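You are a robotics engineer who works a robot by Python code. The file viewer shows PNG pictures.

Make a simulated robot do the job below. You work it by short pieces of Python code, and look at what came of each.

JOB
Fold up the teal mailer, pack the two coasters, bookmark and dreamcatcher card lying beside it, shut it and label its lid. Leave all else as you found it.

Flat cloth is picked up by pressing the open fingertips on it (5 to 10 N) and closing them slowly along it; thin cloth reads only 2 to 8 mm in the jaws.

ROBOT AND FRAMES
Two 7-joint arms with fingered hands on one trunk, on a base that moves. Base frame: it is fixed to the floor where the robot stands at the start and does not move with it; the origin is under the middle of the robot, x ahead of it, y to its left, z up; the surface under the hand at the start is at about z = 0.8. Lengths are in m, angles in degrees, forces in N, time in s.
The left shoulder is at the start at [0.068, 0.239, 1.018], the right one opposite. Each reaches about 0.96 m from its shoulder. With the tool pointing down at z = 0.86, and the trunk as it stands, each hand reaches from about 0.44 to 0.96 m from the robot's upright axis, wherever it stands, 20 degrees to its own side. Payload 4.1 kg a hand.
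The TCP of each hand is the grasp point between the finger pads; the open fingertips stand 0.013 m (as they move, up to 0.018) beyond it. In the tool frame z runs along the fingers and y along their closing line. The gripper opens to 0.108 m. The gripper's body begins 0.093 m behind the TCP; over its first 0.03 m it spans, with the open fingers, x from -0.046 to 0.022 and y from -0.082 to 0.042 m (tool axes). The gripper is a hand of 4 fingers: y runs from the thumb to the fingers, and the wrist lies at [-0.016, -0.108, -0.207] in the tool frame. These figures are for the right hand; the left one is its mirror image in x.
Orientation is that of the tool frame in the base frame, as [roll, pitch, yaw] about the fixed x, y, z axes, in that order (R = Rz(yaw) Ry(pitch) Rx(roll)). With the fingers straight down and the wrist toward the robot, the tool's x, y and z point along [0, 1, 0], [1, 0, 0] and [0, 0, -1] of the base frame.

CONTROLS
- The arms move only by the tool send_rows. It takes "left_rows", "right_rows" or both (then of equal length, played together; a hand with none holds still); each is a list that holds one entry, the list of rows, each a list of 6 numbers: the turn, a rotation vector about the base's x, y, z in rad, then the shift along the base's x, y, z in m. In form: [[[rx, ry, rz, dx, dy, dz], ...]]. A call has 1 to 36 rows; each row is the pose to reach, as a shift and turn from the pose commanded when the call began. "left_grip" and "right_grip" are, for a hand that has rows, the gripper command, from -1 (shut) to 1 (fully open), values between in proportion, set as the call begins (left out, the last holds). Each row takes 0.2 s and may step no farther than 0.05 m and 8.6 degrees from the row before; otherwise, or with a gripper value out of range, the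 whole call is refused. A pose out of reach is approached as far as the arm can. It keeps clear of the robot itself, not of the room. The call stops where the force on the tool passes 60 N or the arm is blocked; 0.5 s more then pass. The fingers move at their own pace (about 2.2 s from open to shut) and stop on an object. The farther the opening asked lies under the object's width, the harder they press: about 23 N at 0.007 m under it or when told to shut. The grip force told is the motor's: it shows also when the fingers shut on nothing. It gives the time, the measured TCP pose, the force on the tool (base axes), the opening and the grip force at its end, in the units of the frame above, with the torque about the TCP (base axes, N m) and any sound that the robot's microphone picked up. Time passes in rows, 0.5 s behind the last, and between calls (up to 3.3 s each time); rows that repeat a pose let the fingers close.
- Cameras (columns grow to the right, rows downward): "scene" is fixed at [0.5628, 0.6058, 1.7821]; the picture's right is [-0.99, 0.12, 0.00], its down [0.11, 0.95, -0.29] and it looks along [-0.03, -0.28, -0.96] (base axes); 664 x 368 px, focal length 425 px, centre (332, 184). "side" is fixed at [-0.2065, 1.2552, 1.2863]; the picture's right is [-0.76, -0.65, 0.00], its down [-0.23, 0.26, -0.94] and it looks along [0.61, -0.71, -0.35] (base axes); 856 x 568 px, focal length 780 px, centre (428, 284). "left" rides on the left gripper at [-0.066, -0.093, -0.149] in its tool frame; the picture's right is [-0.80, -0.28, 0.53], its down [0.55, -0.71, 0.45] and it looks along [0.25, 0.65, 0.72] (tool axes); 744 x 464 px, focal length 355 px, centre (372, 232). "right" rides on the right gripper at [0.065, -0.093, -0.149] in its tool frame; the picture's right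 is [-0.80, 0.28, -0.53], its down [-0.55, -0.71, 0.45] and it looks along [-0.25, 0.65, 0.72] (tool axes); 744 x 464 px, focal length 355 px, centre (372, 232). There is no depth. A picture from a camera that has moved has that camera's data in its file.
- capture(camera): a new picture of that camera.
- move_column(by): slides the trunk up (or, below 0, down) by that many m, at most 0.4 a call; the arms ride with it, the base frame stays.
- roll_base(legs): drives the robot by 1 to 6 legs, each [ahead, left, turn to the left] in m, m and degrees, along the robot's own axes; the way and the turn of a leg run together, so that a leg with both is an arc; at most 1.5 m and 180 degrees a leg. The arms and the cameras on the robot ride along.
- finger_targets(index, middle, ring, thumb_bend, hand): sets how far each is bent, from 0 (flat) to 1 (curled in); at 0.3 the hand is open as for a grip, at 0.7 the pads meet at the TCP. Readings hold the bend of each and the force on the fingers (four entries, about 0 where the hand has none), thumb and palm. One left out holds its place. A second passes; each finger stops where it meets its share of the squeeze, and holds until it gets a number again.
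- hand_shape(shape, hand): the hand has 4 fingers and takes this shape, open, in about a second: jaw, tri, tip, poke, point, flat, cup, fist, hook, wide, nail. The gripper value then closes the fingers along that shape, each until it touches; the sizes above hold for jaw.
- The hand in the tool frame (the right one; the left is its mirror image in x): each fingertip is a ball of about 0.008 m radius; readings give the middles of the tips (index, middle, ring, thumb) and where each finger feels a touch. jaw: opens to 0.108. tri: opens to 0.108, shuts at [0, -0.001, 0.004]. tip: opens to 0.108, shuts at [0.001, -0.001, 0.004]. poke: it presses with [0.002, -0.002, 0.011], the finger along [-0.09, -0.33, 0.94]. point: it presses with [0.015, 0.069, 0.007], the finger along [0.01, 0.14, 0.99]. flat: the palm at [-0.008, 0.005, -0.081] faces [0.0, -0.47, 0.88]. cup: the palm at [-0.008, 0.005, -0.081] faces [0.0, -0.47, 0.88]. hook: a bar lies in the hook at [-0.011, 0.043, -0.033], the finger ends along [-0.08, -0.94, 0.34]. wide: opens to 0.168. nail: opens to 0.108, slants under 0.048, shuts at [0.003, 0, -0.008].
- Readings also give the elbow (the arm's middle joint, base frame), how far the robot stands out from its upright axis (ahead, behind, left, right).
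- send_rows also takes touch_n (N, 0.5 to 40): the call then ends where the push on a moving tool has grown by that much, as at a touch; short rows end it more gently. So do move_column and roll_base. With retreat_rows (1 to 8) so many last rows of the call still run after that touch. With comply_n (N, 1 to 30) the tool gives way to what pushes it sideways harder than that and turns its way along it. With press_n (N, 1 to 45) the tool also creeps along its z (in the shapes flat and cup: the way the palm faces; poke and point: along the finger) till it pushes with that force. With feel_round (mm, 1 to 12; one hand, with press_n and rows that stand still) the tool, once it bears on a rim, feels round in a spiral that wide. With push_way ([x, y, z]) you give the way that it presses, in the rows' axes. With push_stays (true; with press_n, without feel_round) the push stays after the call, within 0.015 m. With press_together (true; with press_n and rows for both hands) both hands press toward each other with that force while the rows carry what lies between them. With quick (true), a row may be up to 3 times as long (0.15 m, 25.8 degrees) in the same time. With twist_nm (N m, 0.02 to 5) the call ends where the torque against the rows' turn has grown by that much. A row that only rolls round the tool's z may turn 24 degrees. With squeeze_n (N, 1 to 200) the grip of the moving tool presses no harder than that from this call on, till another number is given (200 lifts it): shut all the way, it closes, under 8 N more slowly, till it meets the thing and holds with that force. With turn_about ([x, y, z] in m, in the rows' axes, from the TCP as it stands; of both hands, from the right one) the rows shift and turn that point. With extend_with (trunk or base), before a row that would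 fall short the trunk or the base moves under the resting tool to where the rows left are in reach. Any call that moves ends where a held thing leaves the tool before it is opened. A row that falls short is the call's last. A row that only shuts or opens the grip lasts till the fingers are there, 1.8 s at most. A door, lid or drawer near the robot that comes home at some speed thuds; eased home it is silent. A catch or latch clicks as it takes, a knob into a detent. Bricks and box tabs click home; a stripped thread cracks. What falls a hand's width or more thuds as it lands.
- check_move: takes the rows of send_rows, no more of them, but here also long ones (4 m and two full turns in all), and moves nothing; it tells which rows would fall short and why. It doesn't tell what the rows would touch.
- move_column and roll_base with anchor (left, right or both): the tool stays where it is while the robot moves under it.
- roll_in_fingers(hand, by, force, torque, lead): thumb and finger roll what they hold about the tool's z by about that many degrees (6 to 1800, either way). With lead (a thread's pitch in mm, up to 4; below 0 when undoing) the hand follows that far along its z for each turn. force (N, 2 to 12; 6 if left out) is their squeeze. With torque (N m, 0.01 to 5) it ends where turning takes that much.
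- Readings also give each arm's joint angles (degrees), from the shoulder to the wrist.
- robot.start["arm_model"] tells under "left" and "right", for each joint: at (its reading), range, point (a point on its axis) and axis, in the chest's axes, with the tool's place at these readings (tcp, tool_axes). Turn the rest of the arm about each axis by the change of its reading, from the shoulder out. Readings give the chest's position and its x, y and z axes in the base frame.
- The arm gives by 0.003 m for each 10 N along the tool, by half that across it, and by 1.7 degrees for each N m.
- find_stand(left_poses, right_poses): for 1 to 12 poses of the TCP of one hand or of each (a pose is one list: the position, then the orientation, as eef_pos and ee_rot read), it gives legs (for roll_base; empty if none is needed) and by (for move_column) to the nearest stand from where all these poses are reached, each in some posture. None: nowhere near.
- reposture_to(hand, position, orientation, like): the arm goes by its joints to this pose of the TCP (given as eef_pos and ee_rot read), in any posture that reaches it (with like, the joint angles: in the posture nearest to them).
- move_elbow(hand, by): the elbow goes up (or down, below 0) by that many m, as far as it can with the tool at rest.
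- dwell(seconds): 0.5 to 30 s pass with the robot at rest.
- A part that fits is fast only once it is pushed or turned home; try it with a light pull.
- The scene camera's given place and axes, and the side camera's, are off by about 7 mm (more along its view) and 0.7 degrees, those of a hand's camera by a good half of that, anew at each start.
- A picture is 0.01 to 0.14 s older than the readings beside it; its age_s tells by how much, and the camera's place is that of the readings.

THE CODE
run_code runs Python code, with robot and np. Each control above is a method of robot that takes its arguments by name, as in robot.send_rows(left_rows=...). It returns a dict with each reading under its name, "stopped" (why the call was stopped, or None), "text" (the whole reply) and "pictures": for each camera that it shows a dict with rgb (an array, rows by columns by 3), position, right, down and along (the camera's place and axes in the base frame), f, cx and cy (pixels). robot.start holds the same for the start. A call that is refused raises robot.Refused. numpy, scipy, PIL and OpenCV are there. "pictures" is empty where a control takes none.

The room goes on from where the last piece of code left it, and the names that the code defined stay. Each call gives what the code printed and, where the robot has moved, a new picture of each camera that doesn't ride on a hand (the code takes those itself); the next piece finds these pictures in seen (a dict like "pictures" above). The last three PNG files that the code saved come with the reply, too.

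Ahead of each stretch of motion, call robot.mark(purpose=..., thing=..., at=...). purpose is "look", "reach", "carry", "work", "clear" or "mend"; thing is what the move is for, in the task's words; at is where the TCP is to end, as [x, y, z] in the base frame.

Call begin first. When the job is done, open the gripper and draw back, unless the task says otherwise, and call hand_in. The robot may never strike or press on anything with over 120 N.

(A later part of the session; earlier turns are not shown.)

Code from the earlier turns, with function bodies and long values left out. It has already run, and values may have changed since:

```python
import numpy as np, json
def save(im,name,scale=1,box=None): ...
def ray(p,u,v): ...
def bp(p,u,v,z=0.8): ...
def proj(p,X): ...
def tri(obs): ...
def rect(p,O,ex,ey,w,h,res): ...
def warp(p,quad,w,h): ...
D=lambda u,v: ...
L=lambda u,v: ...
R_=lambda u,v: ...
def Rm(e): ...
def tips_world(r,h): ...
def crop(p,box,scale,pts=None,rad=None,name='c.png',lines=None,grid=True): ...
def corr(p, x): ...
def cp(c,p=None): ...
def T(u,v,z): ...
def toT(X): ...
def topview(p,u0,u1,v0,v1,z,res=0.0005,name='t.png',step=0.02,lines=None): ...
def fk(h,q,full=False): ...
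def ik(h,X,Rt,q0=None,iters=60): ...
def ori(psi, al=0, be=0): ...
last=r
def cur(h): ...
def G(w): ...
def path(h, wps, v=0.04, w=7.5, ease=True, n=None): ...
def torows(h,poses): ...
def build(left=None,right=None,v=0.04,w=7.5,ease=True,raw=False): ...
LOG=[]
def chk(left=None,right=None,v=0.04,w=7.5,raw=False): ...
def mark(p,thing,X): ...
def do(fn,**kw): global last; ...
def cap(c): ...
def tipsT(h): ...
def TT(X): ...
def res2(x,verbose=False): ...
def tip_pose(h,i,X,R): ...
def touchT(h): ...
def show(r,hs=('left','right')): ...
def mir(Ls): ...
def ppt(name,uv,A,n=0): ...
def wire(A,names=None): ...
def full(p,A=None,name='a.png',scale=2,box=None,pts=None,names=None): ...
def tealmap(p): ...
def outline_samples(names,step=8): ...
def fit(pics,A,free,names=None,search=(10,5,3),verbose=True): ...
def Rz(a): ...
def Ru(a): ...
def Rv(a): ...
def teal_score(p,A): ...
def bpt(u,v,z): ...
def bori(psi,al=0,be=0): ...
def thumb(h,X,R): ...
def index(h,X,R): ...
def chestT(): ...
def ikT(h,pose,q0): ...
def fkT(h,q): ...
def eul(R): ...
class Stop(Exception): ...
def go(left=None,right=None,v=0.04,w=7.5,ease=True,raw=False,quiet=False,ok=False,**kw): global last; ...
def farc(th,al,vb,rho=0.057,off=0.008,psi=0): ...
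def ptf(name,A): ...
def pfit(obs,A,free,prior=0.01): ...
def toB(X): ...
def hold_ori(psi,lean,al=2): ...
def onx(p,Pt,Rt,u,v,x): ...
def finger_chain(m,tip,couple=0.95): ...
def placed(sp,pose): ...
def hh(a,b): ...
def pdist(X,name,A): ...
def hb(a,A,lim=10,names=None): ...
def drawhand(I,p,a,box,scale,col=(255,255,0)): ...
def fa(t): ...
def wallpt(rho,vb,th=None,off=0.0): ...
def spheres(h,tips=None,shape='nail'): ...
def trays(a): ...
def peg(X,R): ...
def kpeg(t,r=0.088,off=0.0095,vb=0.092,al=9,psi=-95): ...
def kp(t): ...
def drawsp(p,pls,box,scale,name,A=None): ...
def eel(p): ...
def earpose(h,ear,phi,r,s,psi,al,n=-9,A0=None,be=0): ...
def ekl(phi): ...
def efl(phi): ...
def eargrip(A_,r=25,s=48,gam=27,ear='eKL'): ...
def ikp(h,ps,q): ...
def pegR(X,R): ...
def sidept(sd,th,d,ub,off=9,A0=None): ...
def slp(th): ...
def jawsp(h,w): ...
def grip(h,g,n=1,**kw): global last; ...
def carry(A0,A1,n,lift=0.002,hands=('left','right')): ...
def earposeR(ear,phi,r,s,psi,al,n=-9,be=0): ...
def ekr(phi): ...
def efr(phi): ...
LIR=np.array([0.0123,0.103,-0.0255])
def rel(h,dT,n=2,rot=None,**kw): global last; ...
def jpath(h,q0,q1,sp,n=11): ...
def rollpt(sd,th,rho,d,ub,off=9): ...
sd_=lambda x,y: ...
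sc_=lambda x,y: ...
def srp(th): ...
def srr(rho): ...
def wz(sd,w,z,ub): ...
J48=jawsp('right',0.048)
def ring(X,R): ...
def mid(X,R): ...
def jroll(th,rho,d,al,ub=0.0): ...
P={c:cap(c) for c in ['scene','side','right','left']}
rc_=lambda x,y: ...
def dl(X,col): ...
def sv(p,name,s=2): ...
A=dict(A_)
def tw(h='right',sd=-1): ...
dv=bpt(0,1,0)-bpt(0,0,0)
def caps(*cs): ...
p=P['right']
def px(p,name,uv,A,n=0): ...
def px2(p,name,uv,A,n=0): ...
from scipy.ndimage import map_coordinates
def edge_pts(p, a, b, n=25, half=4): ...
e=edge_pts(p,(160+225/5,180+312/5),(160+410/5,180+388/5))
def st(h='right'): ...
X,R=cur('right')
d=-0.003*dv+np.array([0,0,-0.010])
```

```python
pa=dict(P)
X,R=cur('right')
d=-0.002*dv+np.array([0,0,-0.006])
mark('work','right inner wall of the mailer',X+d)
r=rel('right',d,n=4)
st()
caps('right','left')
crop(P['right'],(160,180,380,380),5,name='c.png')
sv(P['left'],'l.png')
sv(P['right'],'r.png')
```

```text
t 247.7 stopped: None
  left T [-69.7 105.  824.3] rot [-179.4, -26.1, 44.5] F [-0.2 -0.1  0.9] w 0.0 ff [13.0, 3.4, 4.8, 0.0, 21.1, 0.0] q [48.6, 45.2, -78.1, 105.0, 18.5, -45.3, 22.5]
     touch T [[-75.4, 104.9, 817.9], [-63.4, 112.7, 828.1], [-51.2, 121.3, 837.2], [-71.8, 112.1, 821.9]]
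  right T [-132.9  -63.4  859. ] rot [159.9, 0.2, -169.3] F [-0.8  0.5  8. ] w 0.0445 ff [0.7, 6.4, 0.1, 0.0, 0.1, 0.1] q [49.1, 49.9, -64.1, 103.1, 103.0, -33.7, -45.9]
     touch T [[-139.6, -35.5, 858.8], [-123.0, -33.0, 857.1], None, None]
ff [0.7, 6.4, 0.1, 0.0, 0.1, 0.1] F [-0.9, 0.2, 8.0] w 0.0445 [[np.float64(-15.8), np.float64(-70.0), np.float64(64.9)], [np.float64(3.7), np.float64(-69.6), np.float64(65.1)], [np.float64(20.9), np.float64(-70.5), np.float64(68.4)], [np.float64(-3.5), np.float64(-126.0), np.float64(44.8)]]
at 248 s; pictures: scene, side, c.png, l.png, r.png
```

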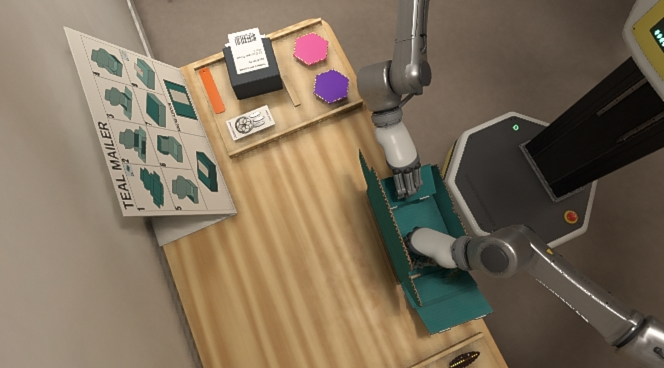

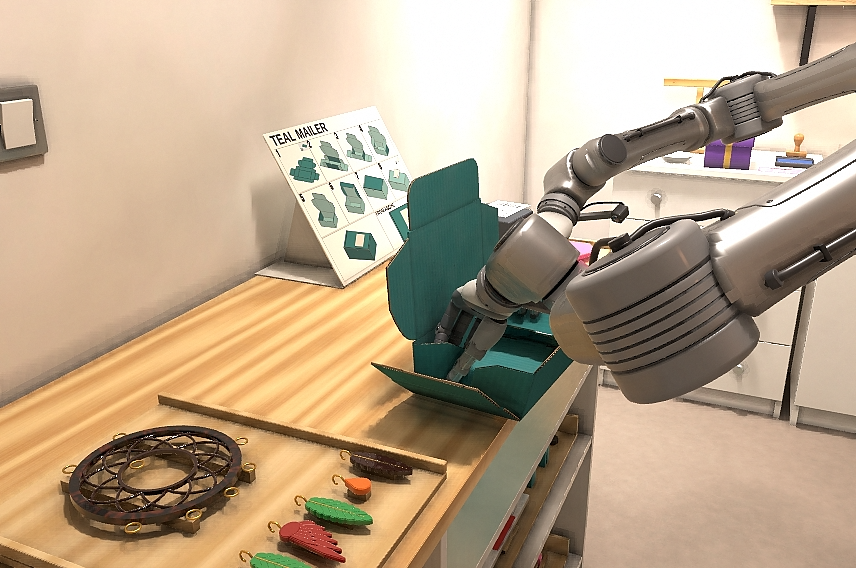

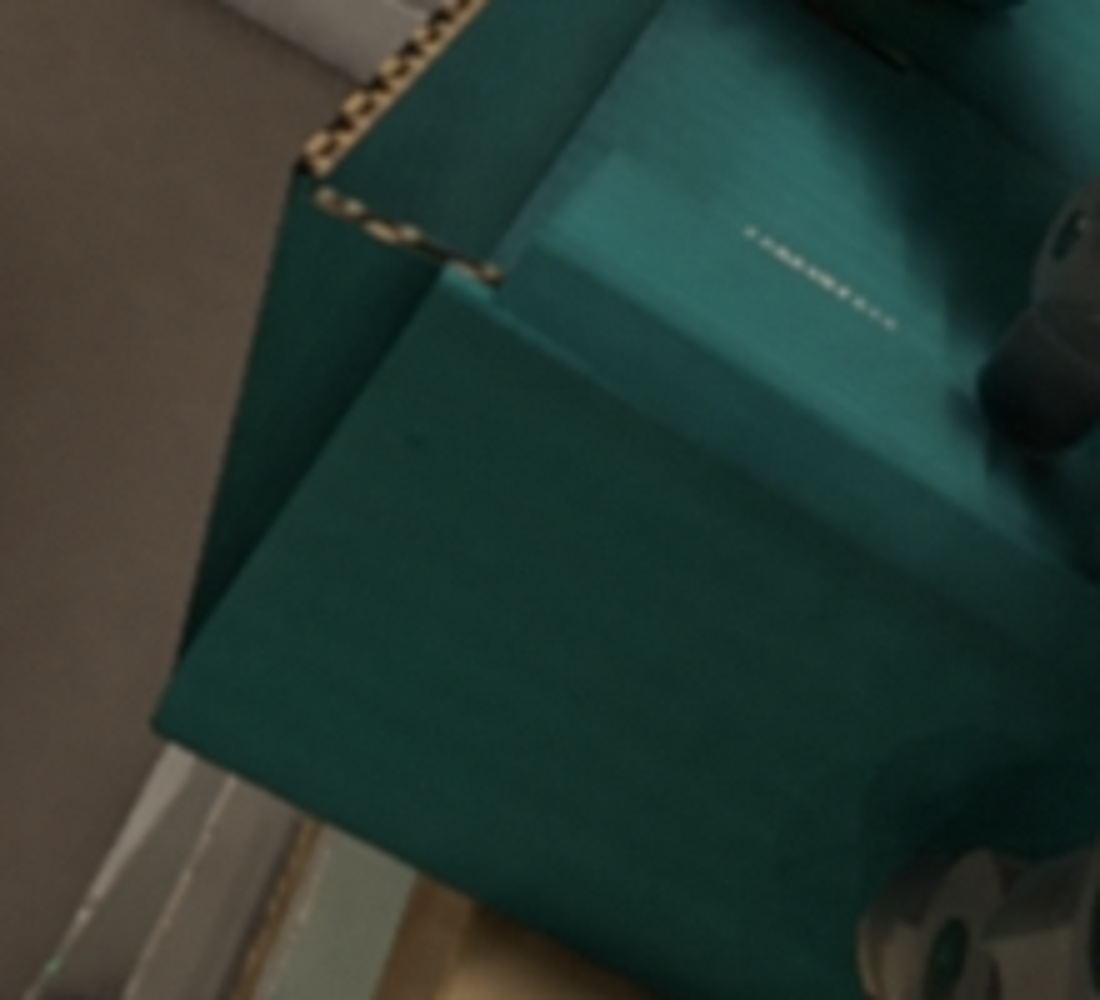

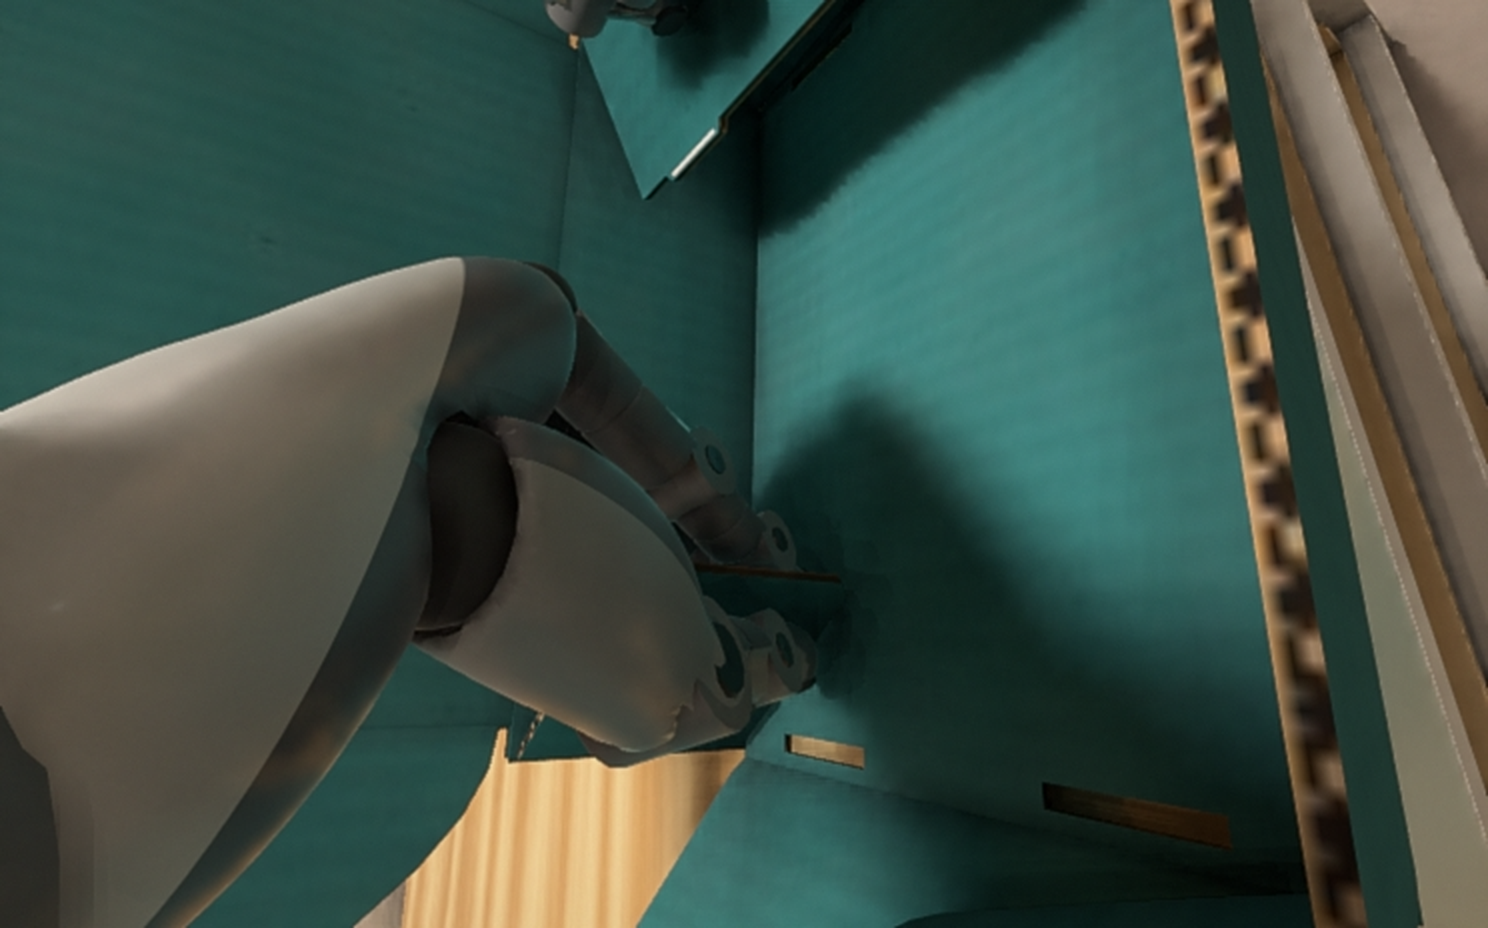

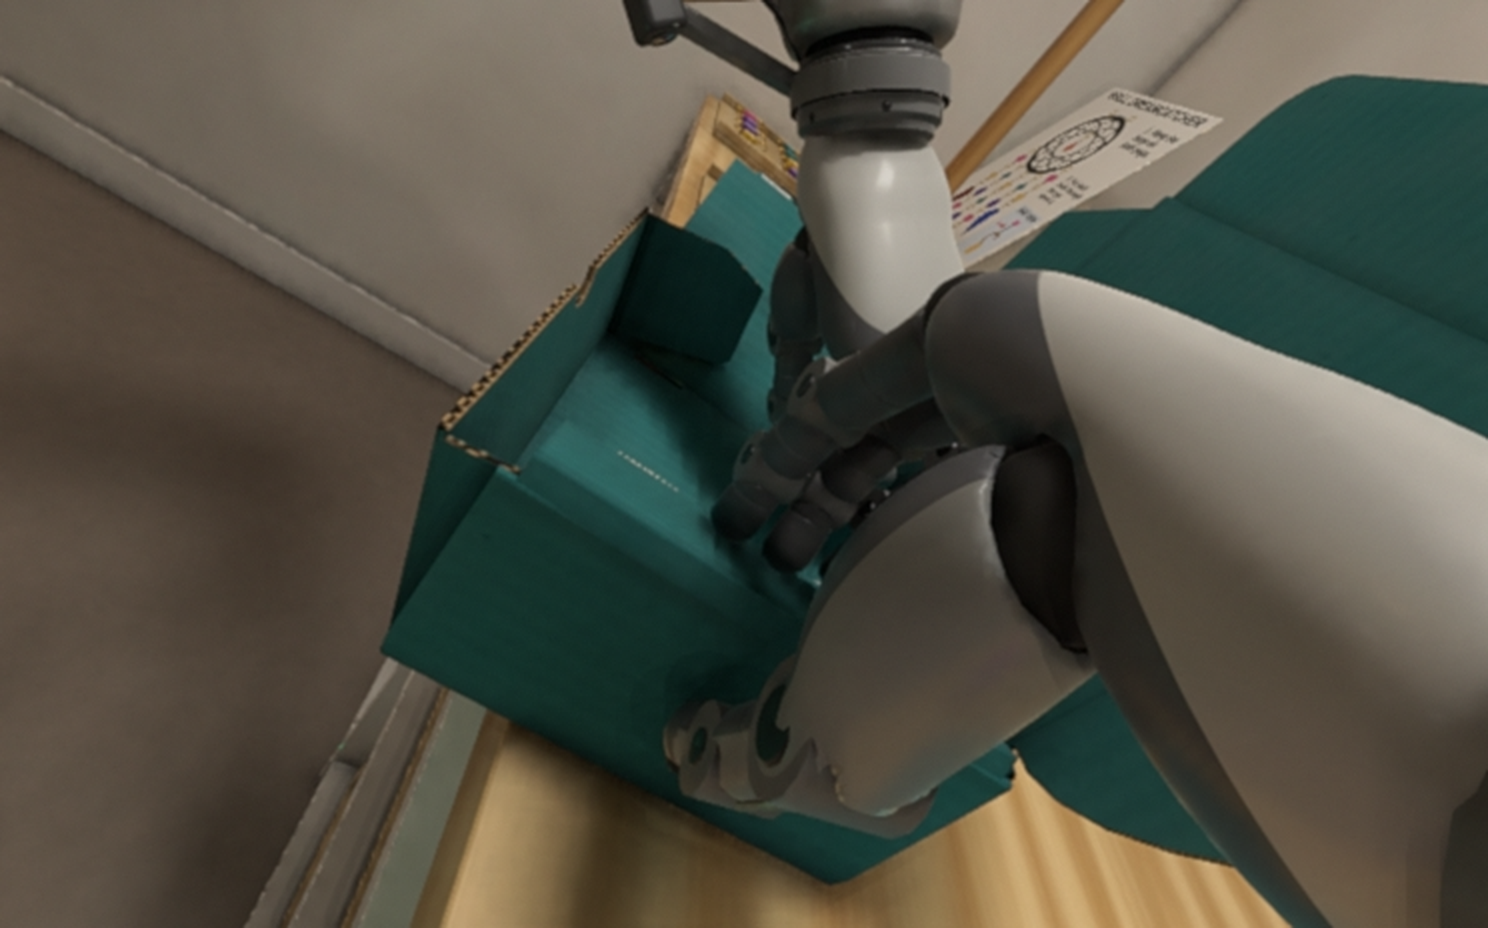

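```python
def jpose(w,z,al,op,ub=4.0,sd=-1):
    R=bori(90 if sd<0 else -90,al)
    sx=-1 if sd<0 else 1
    tip=np.array([sx*0.009,(op+0.016)/2,0.0043])
    return wz(sd,w,z,ub)-R@tip,R
X,R=cur('right')
Xc,Rc=jpose(43.4,65.1,20,0.0445,3.7); print(X,Xc,eul(R),eul(Rc))
X1,R1=jpose(38.5,54,14,0.034)
print(X1-X)
mark('work','right inner wall of the mailer',X1)
r=go(right=[(X1,R1)],v=0.002,w=1.2,right_grip=G(0.034))
st()
caps('right','left')
sv(P['left'],'l.png')
sv(P['right'],'r.png')
```

```text
[-0.13288648 -0.06341118  0.859     ] [ 3.54545358 -0.43907815  0.85979457] [159.9, 0.2000000000000003, -169.29999999999998] [160.00000000000003, 0.0, -168.97534689919812]
[ 3.97675731 -0.40644416 -0.00587578]
Traceback (most recent call last):
  File "code129", line 12, in <module>
    r=go(right=[(X1,R1)],v=0.002,w=1.2,right_grip=G(0.034))
  File "code28", line 6, in go
    last=robot.send_rows(**a,**kw);LOG.append(last)
Refused: Expecting ',' delimiter: line 1 column 200001 (char 200000)
at 248 s; pictures: none, as the robot has not moved
```

```python
def wzb(sd,w,z,ub):
    return bpt(ub/1000,sd*(113-w)/1000,0.801+z/1000)
def jpose(w,z,al,op,ub=4.0,sd=-1):
    R=bori(90 if sd<0 else -90,al)
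    sx=-1 if sd<0 else 1
    tip=np.array([sx*0.009,(op+0.016)/2,0.0043])
    return wzb(sd,w,z,ub)-R@tip,R
def near(h,wps,lim=0.06):
    X=cur(h)[0]
    for Xn,_ in wps:
        assert np.linalg.norm(Xn-X)<lim,(Xn,X)
        X=Xn
X,R=cur('right')
Xc,Rc=jpose(43.4,65.1,20,0.0445,3.7); print(X,Xc,eul(R),eul(Rc))
X1,R1=jpose(38.5,54,14,0.034)
print(X1-X)
near('right',[(X1,R1)],0.02)
mark('work','right inner wall of the mailer',X1)
r=go(right=[(X1,R1)],v=0.002,w=1.2,right_grip=G(0.034))
st()
caps('right','left')
sv(P['left'],'l.png')
sv(P['right'],'r.png')
```

```text
[-0.13288648 -0.06341118  0.859     ] [-0.13172246 -0.06356509  0.85979457] [159.9, 0.2000000000000003, -169.29999999999998] [160.00000000000003, 0.0, -168.97534689919812]
[ 0.00143186 -0.0004841  -0.00587578]
t 249.6 stopped: None
  left T [-70.  105.2 824.5] rot [-179.4, -26.1, 44.4] F [1.1 0.2 0.2] w 0.0 ff [12.2, 3.2, 4.7, 0.0, 19.7, 0.0] q [48.7, 45.2, -78.1, 104.8, 18.6, -45.1, 22.4]
     touch T [[-75.7, 105.9, 817.6], [-63.3, 113.5, 828.0], [-51.0, 120.0, 837.1], [-71.5, 112.0, 820.7]]
  right T [-131.3  -62.3  860. ] rot [164.9, 0.3, -168.6] F [-2.9  0.8 18.7] w 0.0425 ff [9.1, 6.5, 2.5, 0.1, 1.0, 0.1] q [52.6, 49.5, -67.9, 103.7, 97.2, -34.9, -38.8]
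     touch T [[-139.1, -33.2, 857.7], [-123.0, -31.8, 855.7], [-98.5, -40.1, 859.1], [-131.6, -78.2, 851.3]]
ff [9.1, 6.5, 2.5, 0.1, 1.0, 0.1] F [-3.0, -0.1, 18.7] w 0.0425 [[np.float64(-13.2), np.float64(-68.7), np.float64(63.0)], [np.float64(4.3), np.float64(-66.8), np.float64(64.9)], [np.float64(21.7), np.float64(-73.8), np.float64(66.5)], [np.float64(-3.8), np.float64(-121.1), np.float64(50.2)]]
at 250 s; pictures: scene, side, l.png, r.png
```

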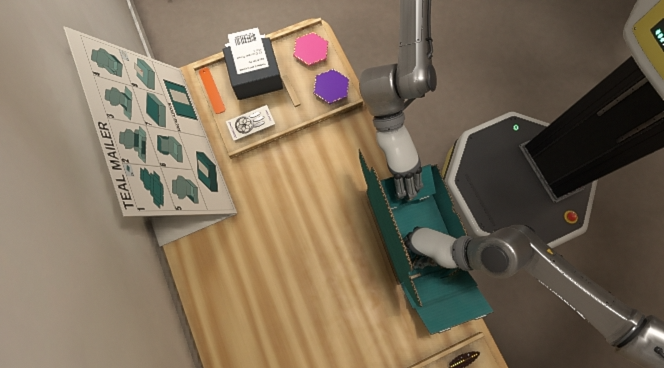

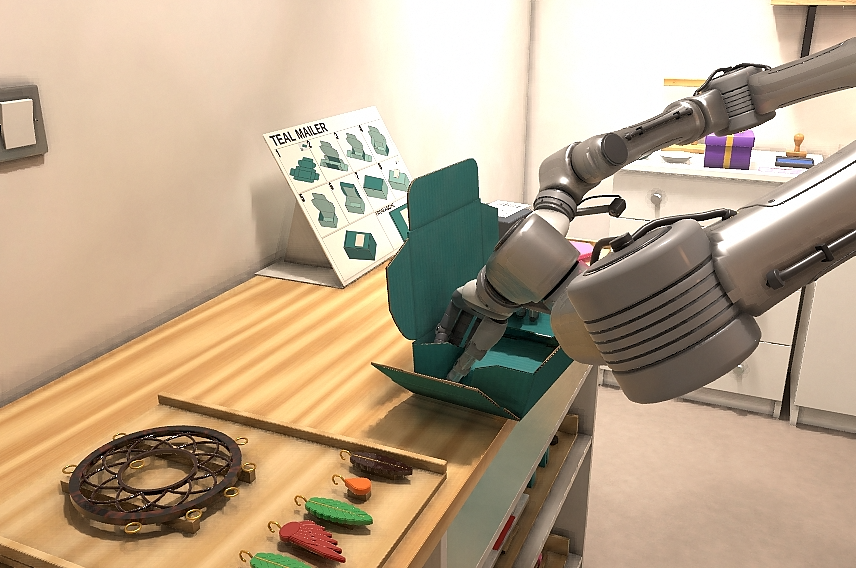

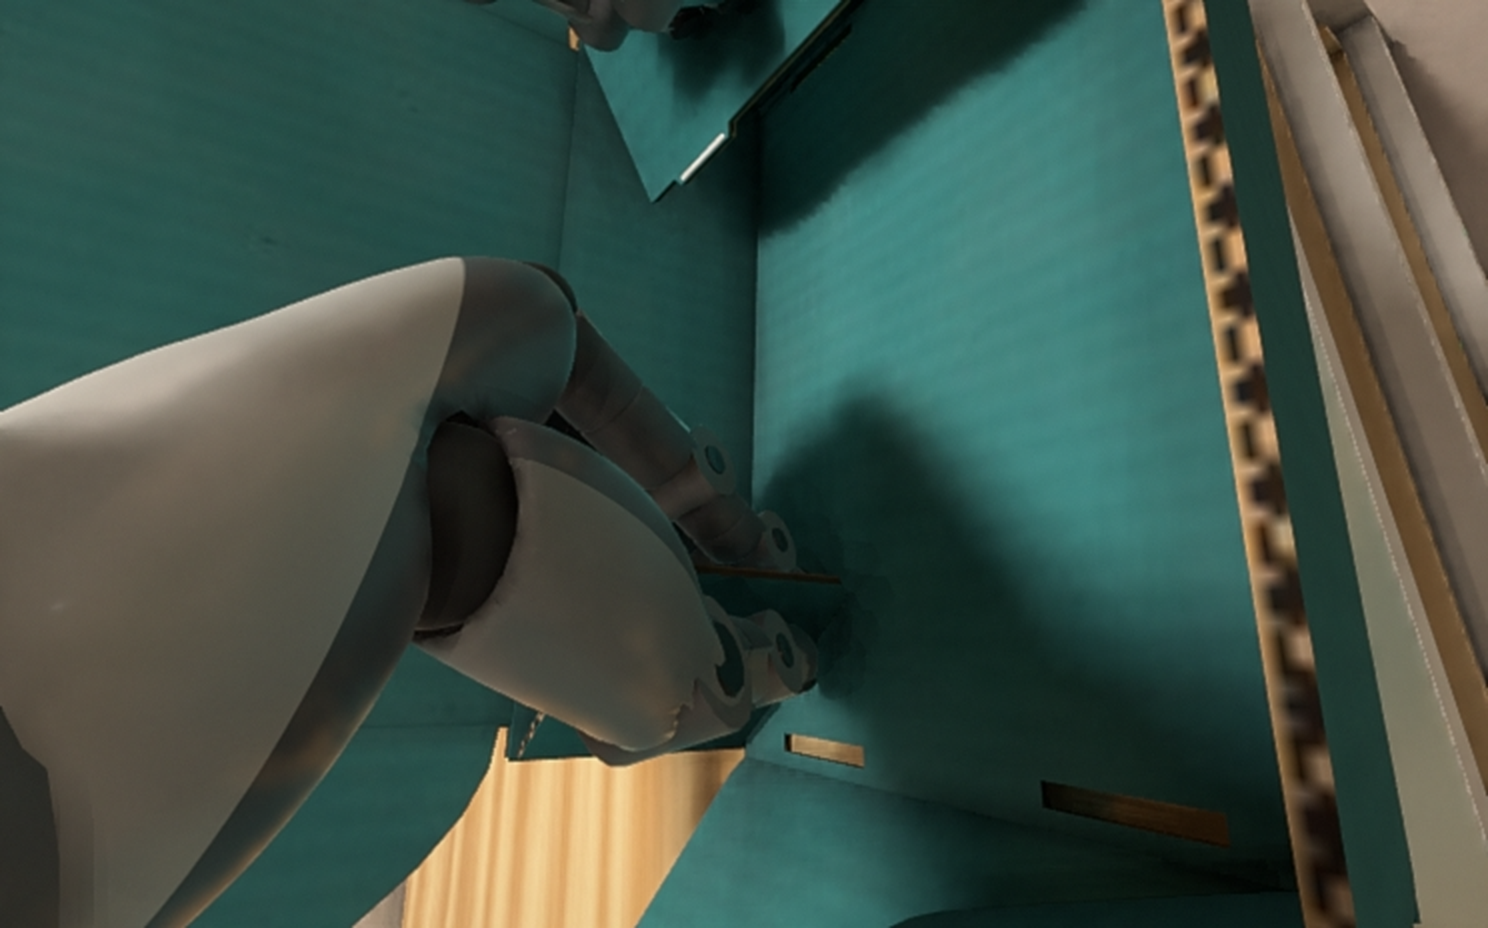

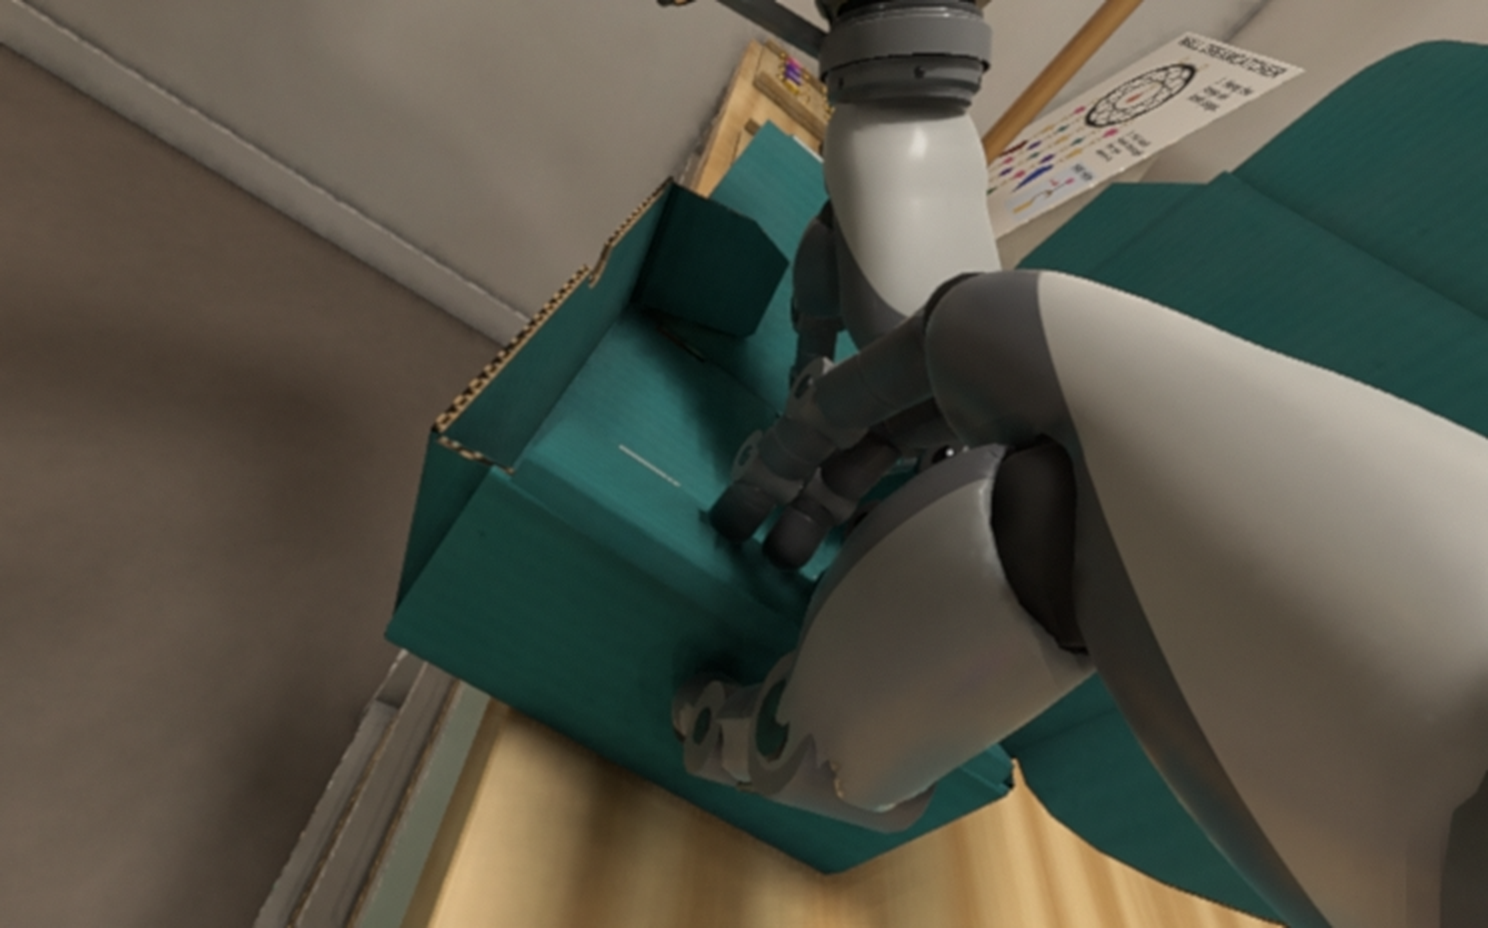

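```python
crop(P['right'],(180,190,340,350),7,name='c.png')
crop(P['left'],(260,0,440,120),6,name='l.png')
crop(P['right'],(450,340,560,450),8,name='r.png')
```

```text
at 250 s; pictures: c.png, l.png, r.png
```

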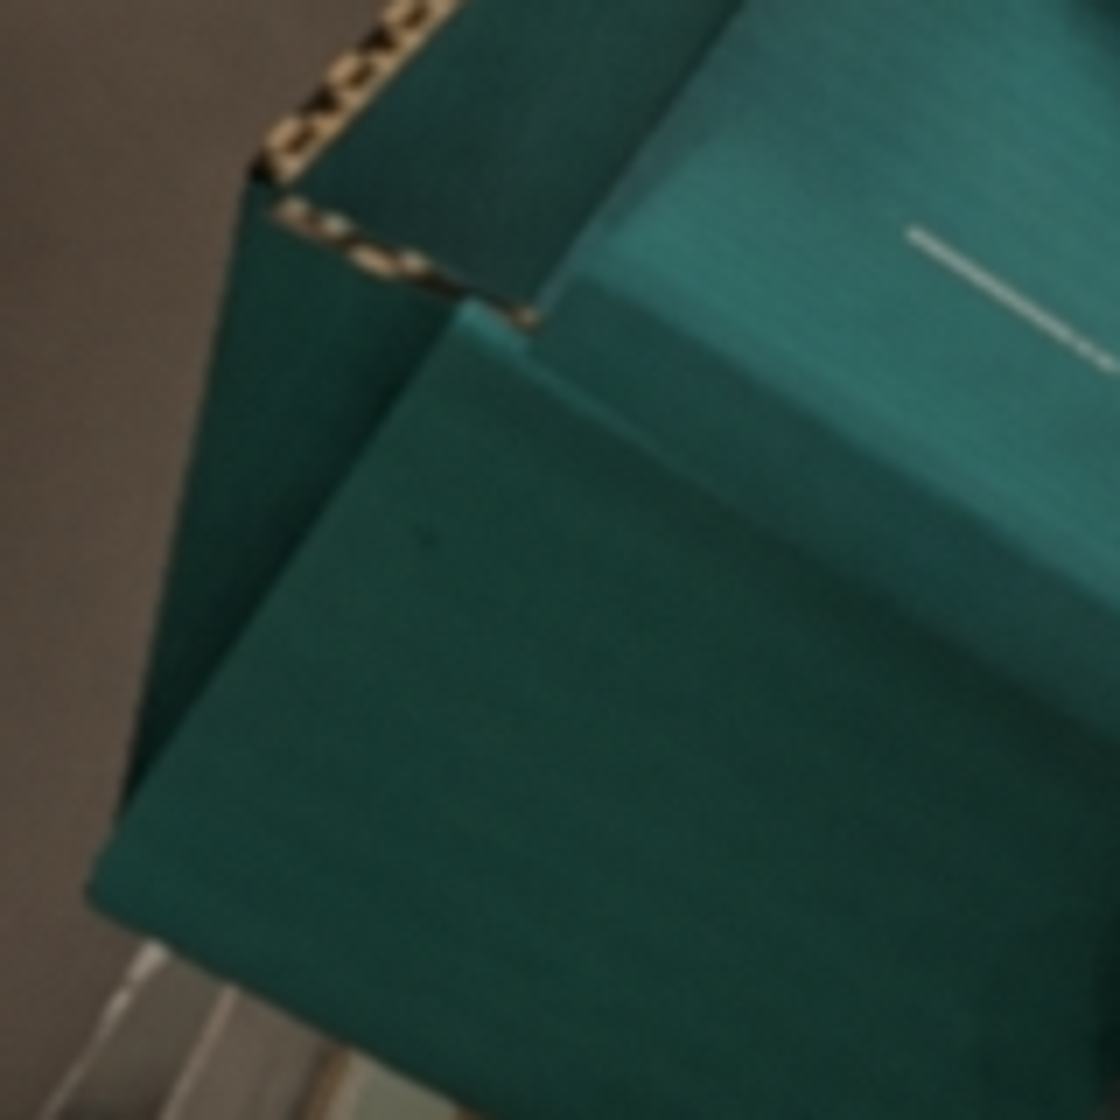

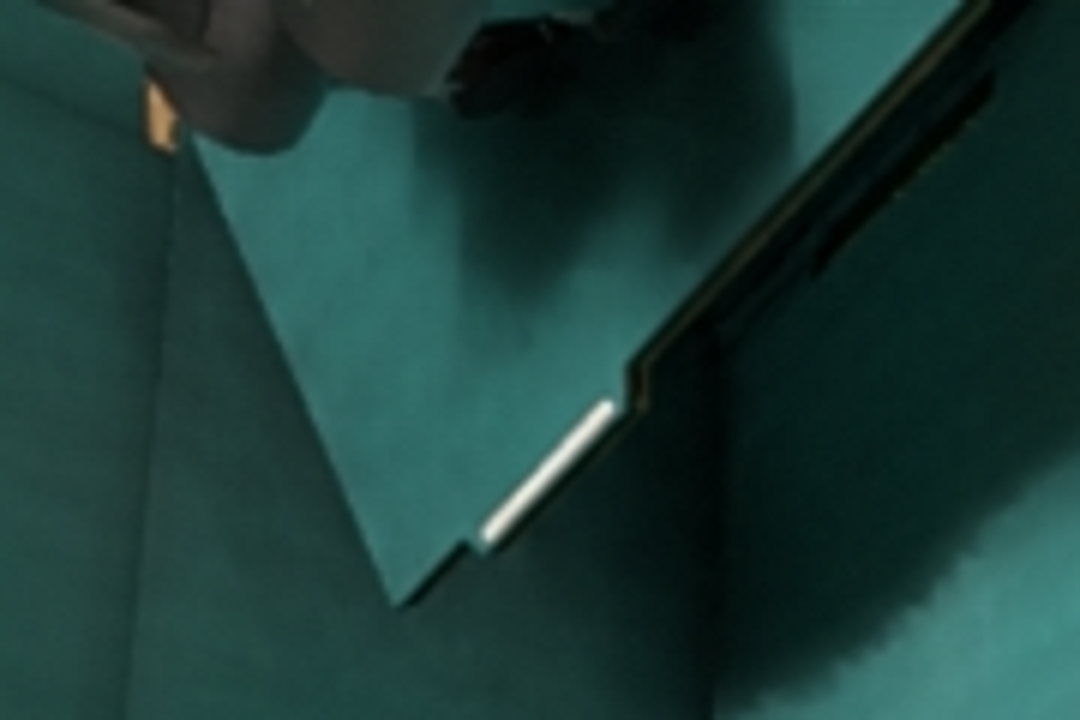

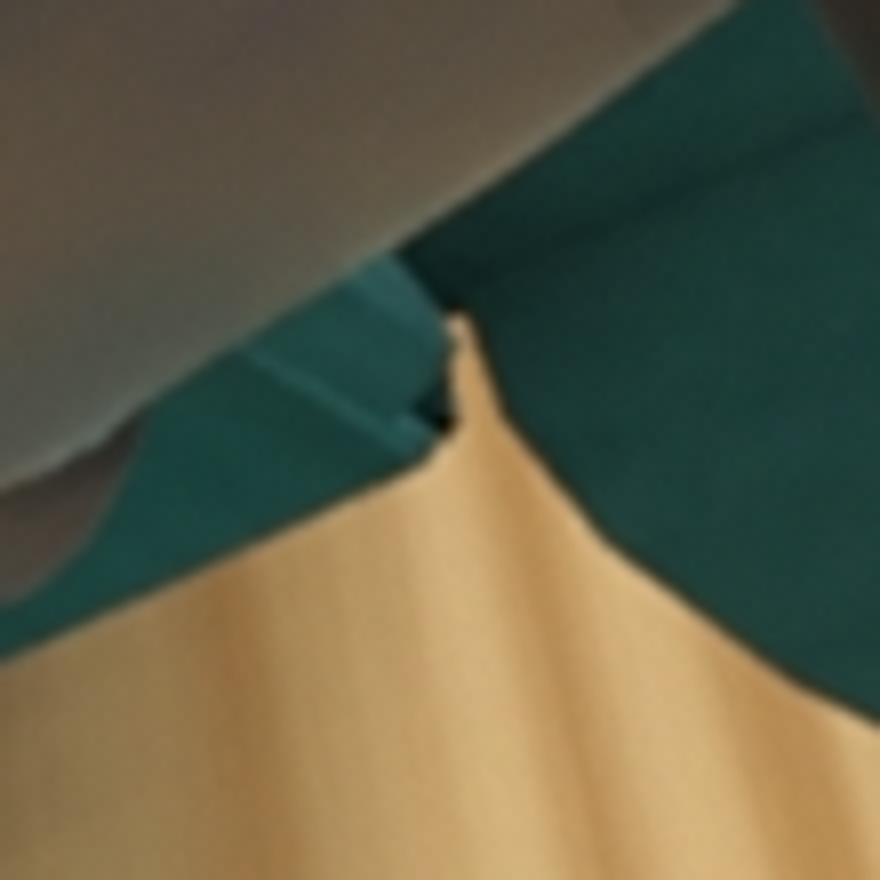

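```python
p=P['right'];q=P['left']
c7=lambda x,y:np.array([180+x/7,190+y/7]);c8=lambda x,y:np.array([450+x/8,340+y/8])
obs=[(p,'F',(-142.5,-110.5),c7(268,172)),(p,'oR',(-74,-183),c7(468,305)),(p,'oR',(-74,-113),c7(95,888)),(p,'tR',(-70.5,-190),c7(575,272)),
(p,'iR',(-50,-258),c7(910,236)),(p,'oR',(74,-183),c8(432,450)),(p,'tR',(70.5,-190),c8(452,348)),(p,'oR',(74,-113),np.array([414,436])),
(q,'iR',(67.5,-256.5),np.array([260+400/6,605/6])),(p,'F',(-142.5,110.5),np.array([335,90.5])),(p,'F',(-74,110.5),np.array([318.5,152.5]))]
A_=pfit(obs,A,['u','v','a','F','oR','tR','iR'])
e=edge_pts(p,c7(285,212),c7(440,285));print(np.polyfit(e[:,0],e[:,1],1))
e=edge_pts(p,c7(285,212),c7(530,318));print(np.polyfit(e[:,0],e[:,1],1))
for ang in (85,90,95,100,105):
    A2=dict(A_,eFR=ang)
    a=px(p,'eFR',(-140,-110.5),A2);b=px(p,'eFR',(-138.5,-132.75),A2)
    print(ang,(b-a)[1]/(b-a)[0])
full(p,dict(A_,eFR=93),'a.png',7,box=(180,190,340,350))
```

```text
{'u': np.float64(-115.9), 'v': np.float64(35.7), 'a': np.float64(-5.9), 'F': np.float64(77.5), 'oR': np.float64(88.8), 'tR': np.float64(34.2), 'iR': np.float64(84.9)} res [-0.5  0.6  1.5  2.7  0.2 -0.5  3.6 -1.8  0.5 -0.4 -0.9  1.3 -0.3 -0.2
 -0.7  0.1  0.7 -4.4  2.8 -2.5 -4.4 -1.5]
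[  0.44933769 121.06815164]
[  0.44820761 121.31144914]
85 0.5714287727667782
90 0.495176015476787
95 0.4260741458225128
100 0.3622708838253751
105 0.30232699014248016
at 250 s; pictures: a.png
```

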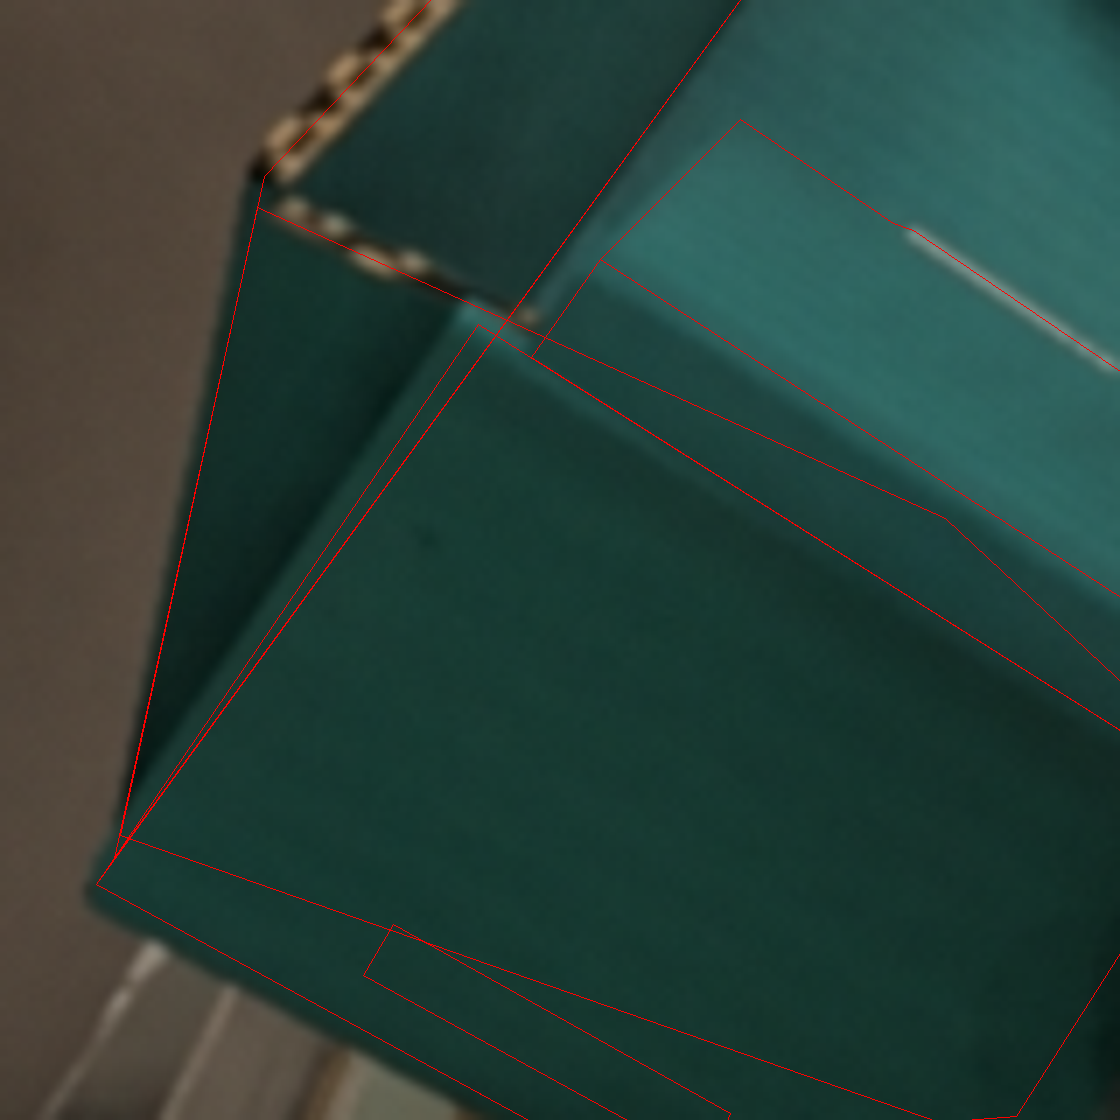

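```python
A=dict(A_,eFR=93,u=-0.1160,v=0.0354)
rows=[]
for r in LOG:
    for h in ('left','right'):
        if h+'_bend' in r and max(r[h+'_finger forces'][:5])<0.6:
            t=np.array(r[h+'_fingertips']);s=-1 if h=='left' else 1
            rows.append((r[h+'_shape'],r[h+'_bend'][0],s*t[0][0],t[0][1],t[0][2],r[h+'_bend'][1],s*t[1][0],t[1][1],t[1][2],r[h+'_bend'][3],s*t[3][0],t[3][1],t[3][2]))
seenk=set()
for r in sorted(rows,key=lambda r:r[1]):
    k=(r[0],round(r[1],2))
    if k in seenk: continue
    seenk.add(k);print(r[0],np.round(r[1:],3))
print(LIR)
print(np.round(J48,3))
print(np.round(jawsp('right',0.108),3))
```

```text
fingers [ 0.     0.012  0.104 -0.025  0.04  -0.01   0.109 -0.015  0.    -0.01
 -0.091 -0.016]
flat [ 0.     0.012  0.105 -0.026  0.    -0.012  0.114 -0.021  0.7    0.014
  0.054 -0.03 ]
flat [ 0.01   0.012  0.102 -0.023  0.    -0.012  0.115 -0.021  0.7    0.014
  0.054 -0.03 ]
fingers [ 0.01   0.012  0.102 -0.023  0.23  -0.012  0.075  0.006  0.31   0.014
  0.054 -0.03 ]
flat [ 0.02   0.012  0.102 -0.024  0.05  -0.012  0.107 -0.014  0.31   0.014
  0.05  -0.027]
flat [ 0.03   0.012  0.102 -0.024  0.05  -0.011  0.108 -0.014  0.31   0.013
  0.049 -0.025]
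wide [ 0.12   0.009  0.092 -0.019  0.14  -0.01   0.091 -0.019  0.    -0.01
 -0.09  -0.016]
wide [ 0.13   0.009  0.089 -0.019  0.16  -0.01   0.09  -0.017  0.    -0.009
 -0.088 -0.014]
jaw [ 0.29   0.009  0.062  0.002  0.37  -0.01   0.053  0.004  0.3   -0.008
 -0.055  0.005]
jaw [ 0.3    0.009  0.06   0.004  0.3   -0.01   0.062  0.004  0.3   -0.008
 -0.061  0.002]
jaw [ 0.31   0.009  0.061  0.004  0.3   -0.009  0.061  0.005  0.3   -0.007
 -0.061  0.002]
nail [ 0.32   0.     0.057  0.004  0.9   -0.01  -0.003 -0.044  0.31  -0.007
 -0.06   0.002]
jaw [ 0.32   0.008  0.059  0.004  0.32  -0.01   0.059  0.004  0.33  -0.007
 -0.059  0.003]
jaw [ 0.52   0.008  0.032  0.004  0.51  -0.01   0.033  0.004  0.51  -0.004
 -0.033  0.002]
jaw [ 0.55   0.009  0.028  0.004  0.55  -0.01   0.028  0.004  0.55  -0.002
 -0.028  0.003]
jaw [ 0.57   0.009  0.025  0.005  0.57  -0.009  0.025  0.004  0.56  -0.002
 -0.025  0.003]
jaw [ 0.6    0.008  0.021  0.003  0.6   -0.01   0.022  0.005  0.59  -0.001
 -0.021  0.002]
jaw [ 0.61   0.008  0.02   0.004  0.59  -0.011  0.023  0.004  0.6   -0.001
 -0.019  0.002]
nail [ 0.63   0.001  0.026 -0.007  0.93  -0.009 -0.004 -0.051  0.29  -0.002
 -0.027 -0.008]
nail [ 0.64   0.001  0.025 -0.007  0.93  -0.01  -0.004 -0.051  0.27  -0.001
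 -0.026 -0.009]
jaw [ 0.65   0.009  0.012  0.006  0.68  -0.01   0.012  0.003  0.62   0.
 -0.02   0.003]
[ 0.0123  0.103  -0.0255]
Traceback (most recent call last):
  File "code133", line 15, in <module>
    print(np.round(J48,3))
          ~~~~~~~~^^^^^^^
ValueError: setting an array element with a sequence. The requested array has an inhomogeneous shape after 2 dimensions. The detected shape was (3, 80) + inhomogeneous part.
at 250 s; pictures: none, as the robot has not moved
```

```python
BE=[0,0.05,0.15,0.23,0.3,0.52,0.6,0.7]
def ftip(b,i):
    y=np.interp(b,BE,[108,103,89,75,61,32,21,8])/1000; z=np.interp(b,BE,[-24,-16,-3,4,4,4,4,4])/1000
    return np.array([[0.0095,-0.010,-0.028][i],y,z-(0.004 if i==2 else 0)])
def ttip(b):
    return np.array([np.interp(b,[0,0.3,0.52,0.7],[-10,-7,-3.5,1]),np.interp(b,[0,0.3,0.52,0.6,0.7],[-91,-61,-32,-21,-9]),np.interp(b,[0,0.3,0.7],[-16,2,3])])/1000
def hsp(h,bi,bm,br,bt):
    sg=np.array([1 if h=='right' else -1,1,1.])
    return spheres(h,[ftip(bi,0)*sg,ftip(bm,1)*sg,ftip(br,2)*sg,ttip(bt)*sg],'jaw')
def kpose(w,z,ub,psi,al,bm,be=0):
    R=bori(psi,al,be); return wzb(-1,w,z,ub)-R@ftip(bm,1),R
def tb(pose,t): 
    b=toB(pose[0]+pose[1]@t)*1000; return np.round([b[0],113+b[1],b[2]-801],1)
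Xl,Rl=cur('left'); LS=placed(jawsp('left',0.0),(Xl,Rl))
q0=np.array(last['right_joint angles'])
for psi in (100,110,118):
  q=q0
  print('psi',psi)
  for (w,z,ub,al,bi,bm,Fa,t,i) in [(42,86,-58,26,0.15,0.56,78,42,45),(43,72,-58,20,0.2,0.55,78,52,56),(38,55,-54,12,0.3,0.57,88,67,67),(29,42,-52,5,0.3,0.62,88,78,78),(14,35,-50,0,0.3,0.68,88,90,90)]:
    ps=kpose(w,z,ub,psi,al,bm)
    A2=dict(A,F=Fa,tR=t,iR=i,K=91,eFR=90,oR=89)
    sp=placed(hsp('right',bi,bm,bm,bm),ps)
    r=ikp('right',ps,q);q=r[0]
    print(' idx',tb(ps,ftip(bi,0)),'ring',tb(ps,ftip(bm,2)),'th',tb(ps,ttip(bm)),r,hh(sp,LS),hb(sp,A2,6))
```

```text
psi 100
 idx [-86.4  90.9 119.7] ring [-40.   43.4  89.6] th [-57.   -6.8  64. ] (array([ 32.,  41., -39., 107., 100., -57., -54.]), 0.0, 37) (83, 'r2', 'palm') {'eFR': (1, 't3'), 'oR': (-3, 't3'), 'tR': (0, 't3'), 'iR': (0, 'm3')}
 idx [-85.6  87.2  92.4] ring [-40.   44.8  75.8] th [-56.  -10.3  54.2] (array([ 33.,  41., -41., 108.,  93., -59., -48.]), 0.0, 36) (81, 'r2', 'palm') {'eFR': (5, 't3'), 'oR': (1, 't3'), 'iR': (1, 'm3')}
 idx [-79.3  69.2  62.5] ring [-36.1  40.3  58.9] th [-53.  -12.   45.8] (array([ 38.,  42., -49., 108.,  87., -58., -41.]), 0.0, 36) (79, 'r1', 'palm') {'F': (-6, 'i3'), 'oR': (3, 't3'), 'iR': (1, 'm3')}
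 idx [-78.6  67.4  45.7] ring [-34.2  31.8  46. ] th [-54.4  -9.   40. ] (array([ 43.,  43., -56., 109.,  82., -57., -35.]), 0.0, 35) (80, 'r1', 'palm') {'F': (-9, 'i2'), 'eFR': (3, 't3'), 'oR': (0, 't3'), 'iR': (0, 'm3')}
 idx [-78.   60.2  35. ] ring [-32.3  17.1  39. ] th [-56.5  -9.5  36. ] (array([ 47.,  44., -61., 110.,  79., -58., -31.]), 0.0, 34) (87, 'r1', 'palm') {'F': (-10, 'i2'), 'eFR': (3, 'm3'), 'oR': (1, 't3'), 'iR': (-1, 'm3')}
psi 110
 idx [-94.5  85.2 119.7] ring [-40.5  46.5  89.6] th [-48.6  -5.9  64. ] (array([ 35.,  37., -36.,  99., 106., -69., -63.]), 0.0, 45) (81, 'r2', 'palm') {'eFR': (0, 't3'), 'oR': (-4, 't3'), 'tR': (-1, 't3'), 'iR': (0, 'm3')}
 idx [-92.8  81.7  92.4] ring [-40.6  47.9  75.8] th [-46.7  -9.2  54.2] (array([ 37.,  38., -41., 100., 101., -68., -59.]), 0.0, 44) (79, 'r2', 'palm') {'eFR': (3, 't3'), 'oR': (0, 't3'), 'iR': (1, 'm3')}
 idx [-84.3  64.3  62.5] ring [-36.8  43.4  58.9] th [-44.4 -11.1  45.8] (array([ 42.,  40., -49., 102.,  96., -65., -54.]), 0.0, 42) (78, 'r1', 'palm') {'F': (-2, 'i3'), 'eFR': (5, 't3'), 'oR': (2, 't3'), 'iR': (1, 'm3')}
 idx [-84.8  62.2  45.7] ring [-35.   34.8  46. ] th [-47.8  -8.8  40. ] (array([ 46.,  42., -56., 104.,  91., -62., -48.]), 0.0, 40) (80, 'r1', 'palm') {'F': (-5, 'i2'), 'eFR': (3, 't3'), 'oR': (0, 't3'), 'iR': (0, 'm3')}
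 idx [-85.6  54.7  35. ] ring [-33.1  20.2  39. ] th [-52.3 -10.3  36. ] (array([ 49.,  43., -61., 105.,  88., -61., -44.]), 0.0, 39) (87, 'palm', 'palm') {'F': (-5, 'i2'), 'eFR': (3, 'm3'), 'oR': (1, 't3'), 'iR': (-1, 'm3')}
psi 118
 idx [-100.1   79.7  119.7] ring [-41.3  48.9  89.6] th [-42.   -4.1  64. ] (array([ 40.,  35., -38.,  92., 110., -76., -70.]), 0.0, 39) (80, 'r2', 'palm') {'eFR': (-2, 't3'), 'oR': (-5, 't3'), 'tR': (-2, 't3'), 'iR': (0, 'm3')}
 idx [-97.9  76.5  92.4] ring [-41.5  50.2  75.8] th [-39.6  -7.1  54.2] (array([ 42.,  36., -42.,  94., 106., -74., -67.]), 0.0, 41) (79, 'r2', 'palm') {'eFR': (1, 't3'), 'oR': (-2, 't3'), 'iR': (1, 'm3')}
 idx [-87.7  59.8  62.5] ring [-37.7  45.7  58.9] th [-37.6  -9.3  45.8] (array([ 45.,  38., -50.,  97., 101., -70., -63.]), 0.0, 45) (77, 'r1', 'palm') {'F': (0, 'i3'), 'eFR': (3, 't3'), 'oR': (0, 't3'), 'iR': (1, 'm3')}
 idx [-89.1  57.3  45.7] ring [-35.9  37.1  46. ] th [-42.6  -7.9  40. ] (array([ 49.,  40., -57., 100.,  97., -67., -57.]), 0.0, 44) (81, 'r1', 'palm') {'F': (-2, 'i2'), 'eFR': (2, 't3'), 'oR': (-1, 't3'), 'iR': (0, 'm3')}
 idx [-90.9  49.3  35. ] ring [-34.1  22.5  39. ] th [-48.9 -10.4  36. ] (array([ 51.,  42., -62., 102.,  93., -65., -53.]), 0.0, 42) (87, 'palm', 'palm') {'F': (-1, 'i2'), 'eFR': (3, 'm3'), 'oR': (1, 't3'), 'iR': (-1, 'm3')}
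at 250 s; pictures: none, as the robot has not moved
```

```python
def Fhold(sp,A2):
    # front wall angle at which the index just touches its outer face
    idx=[i for i,l in enumerate(sp[2]) if l[0]=='i']
    s=(sp[0][idx],sp[1][idx],[sp[2][i] for i in idx])
    for Fa in np.arange(100,70,-0.5):
        d=hb(s,dict(A2,F=Fa),50,['F']).get('F',(50,))[0]
        if d<=0: return Fa
def oth(sp,A2):
    idx=[i for i,l in enumerate(sp[2]) if l[0]!='i']
    return hb((sp[0][idx],sp[1][idx],[sp[2][i] for i in idx]),A2,7)
for be in (15,-15):
    ps=kpose(43.5,70,-62,110,9,0.56,be);print(be,tb(ps,ftip(0.23,0)),tb(ps,ftip(0.56,2)),tb(ps,ttip(0.56)))
```

```text
15 [-94.2  82.7  82.4] [-44.5  49.2  69.2] [-52.5  -9.   65.2]
-15 [-97.9  81.4  72.3] [-46.4  48.5  78.5] [-49.1  -7.8  61.3]
at 250 s; pictures: none, as the robot has not moved
```

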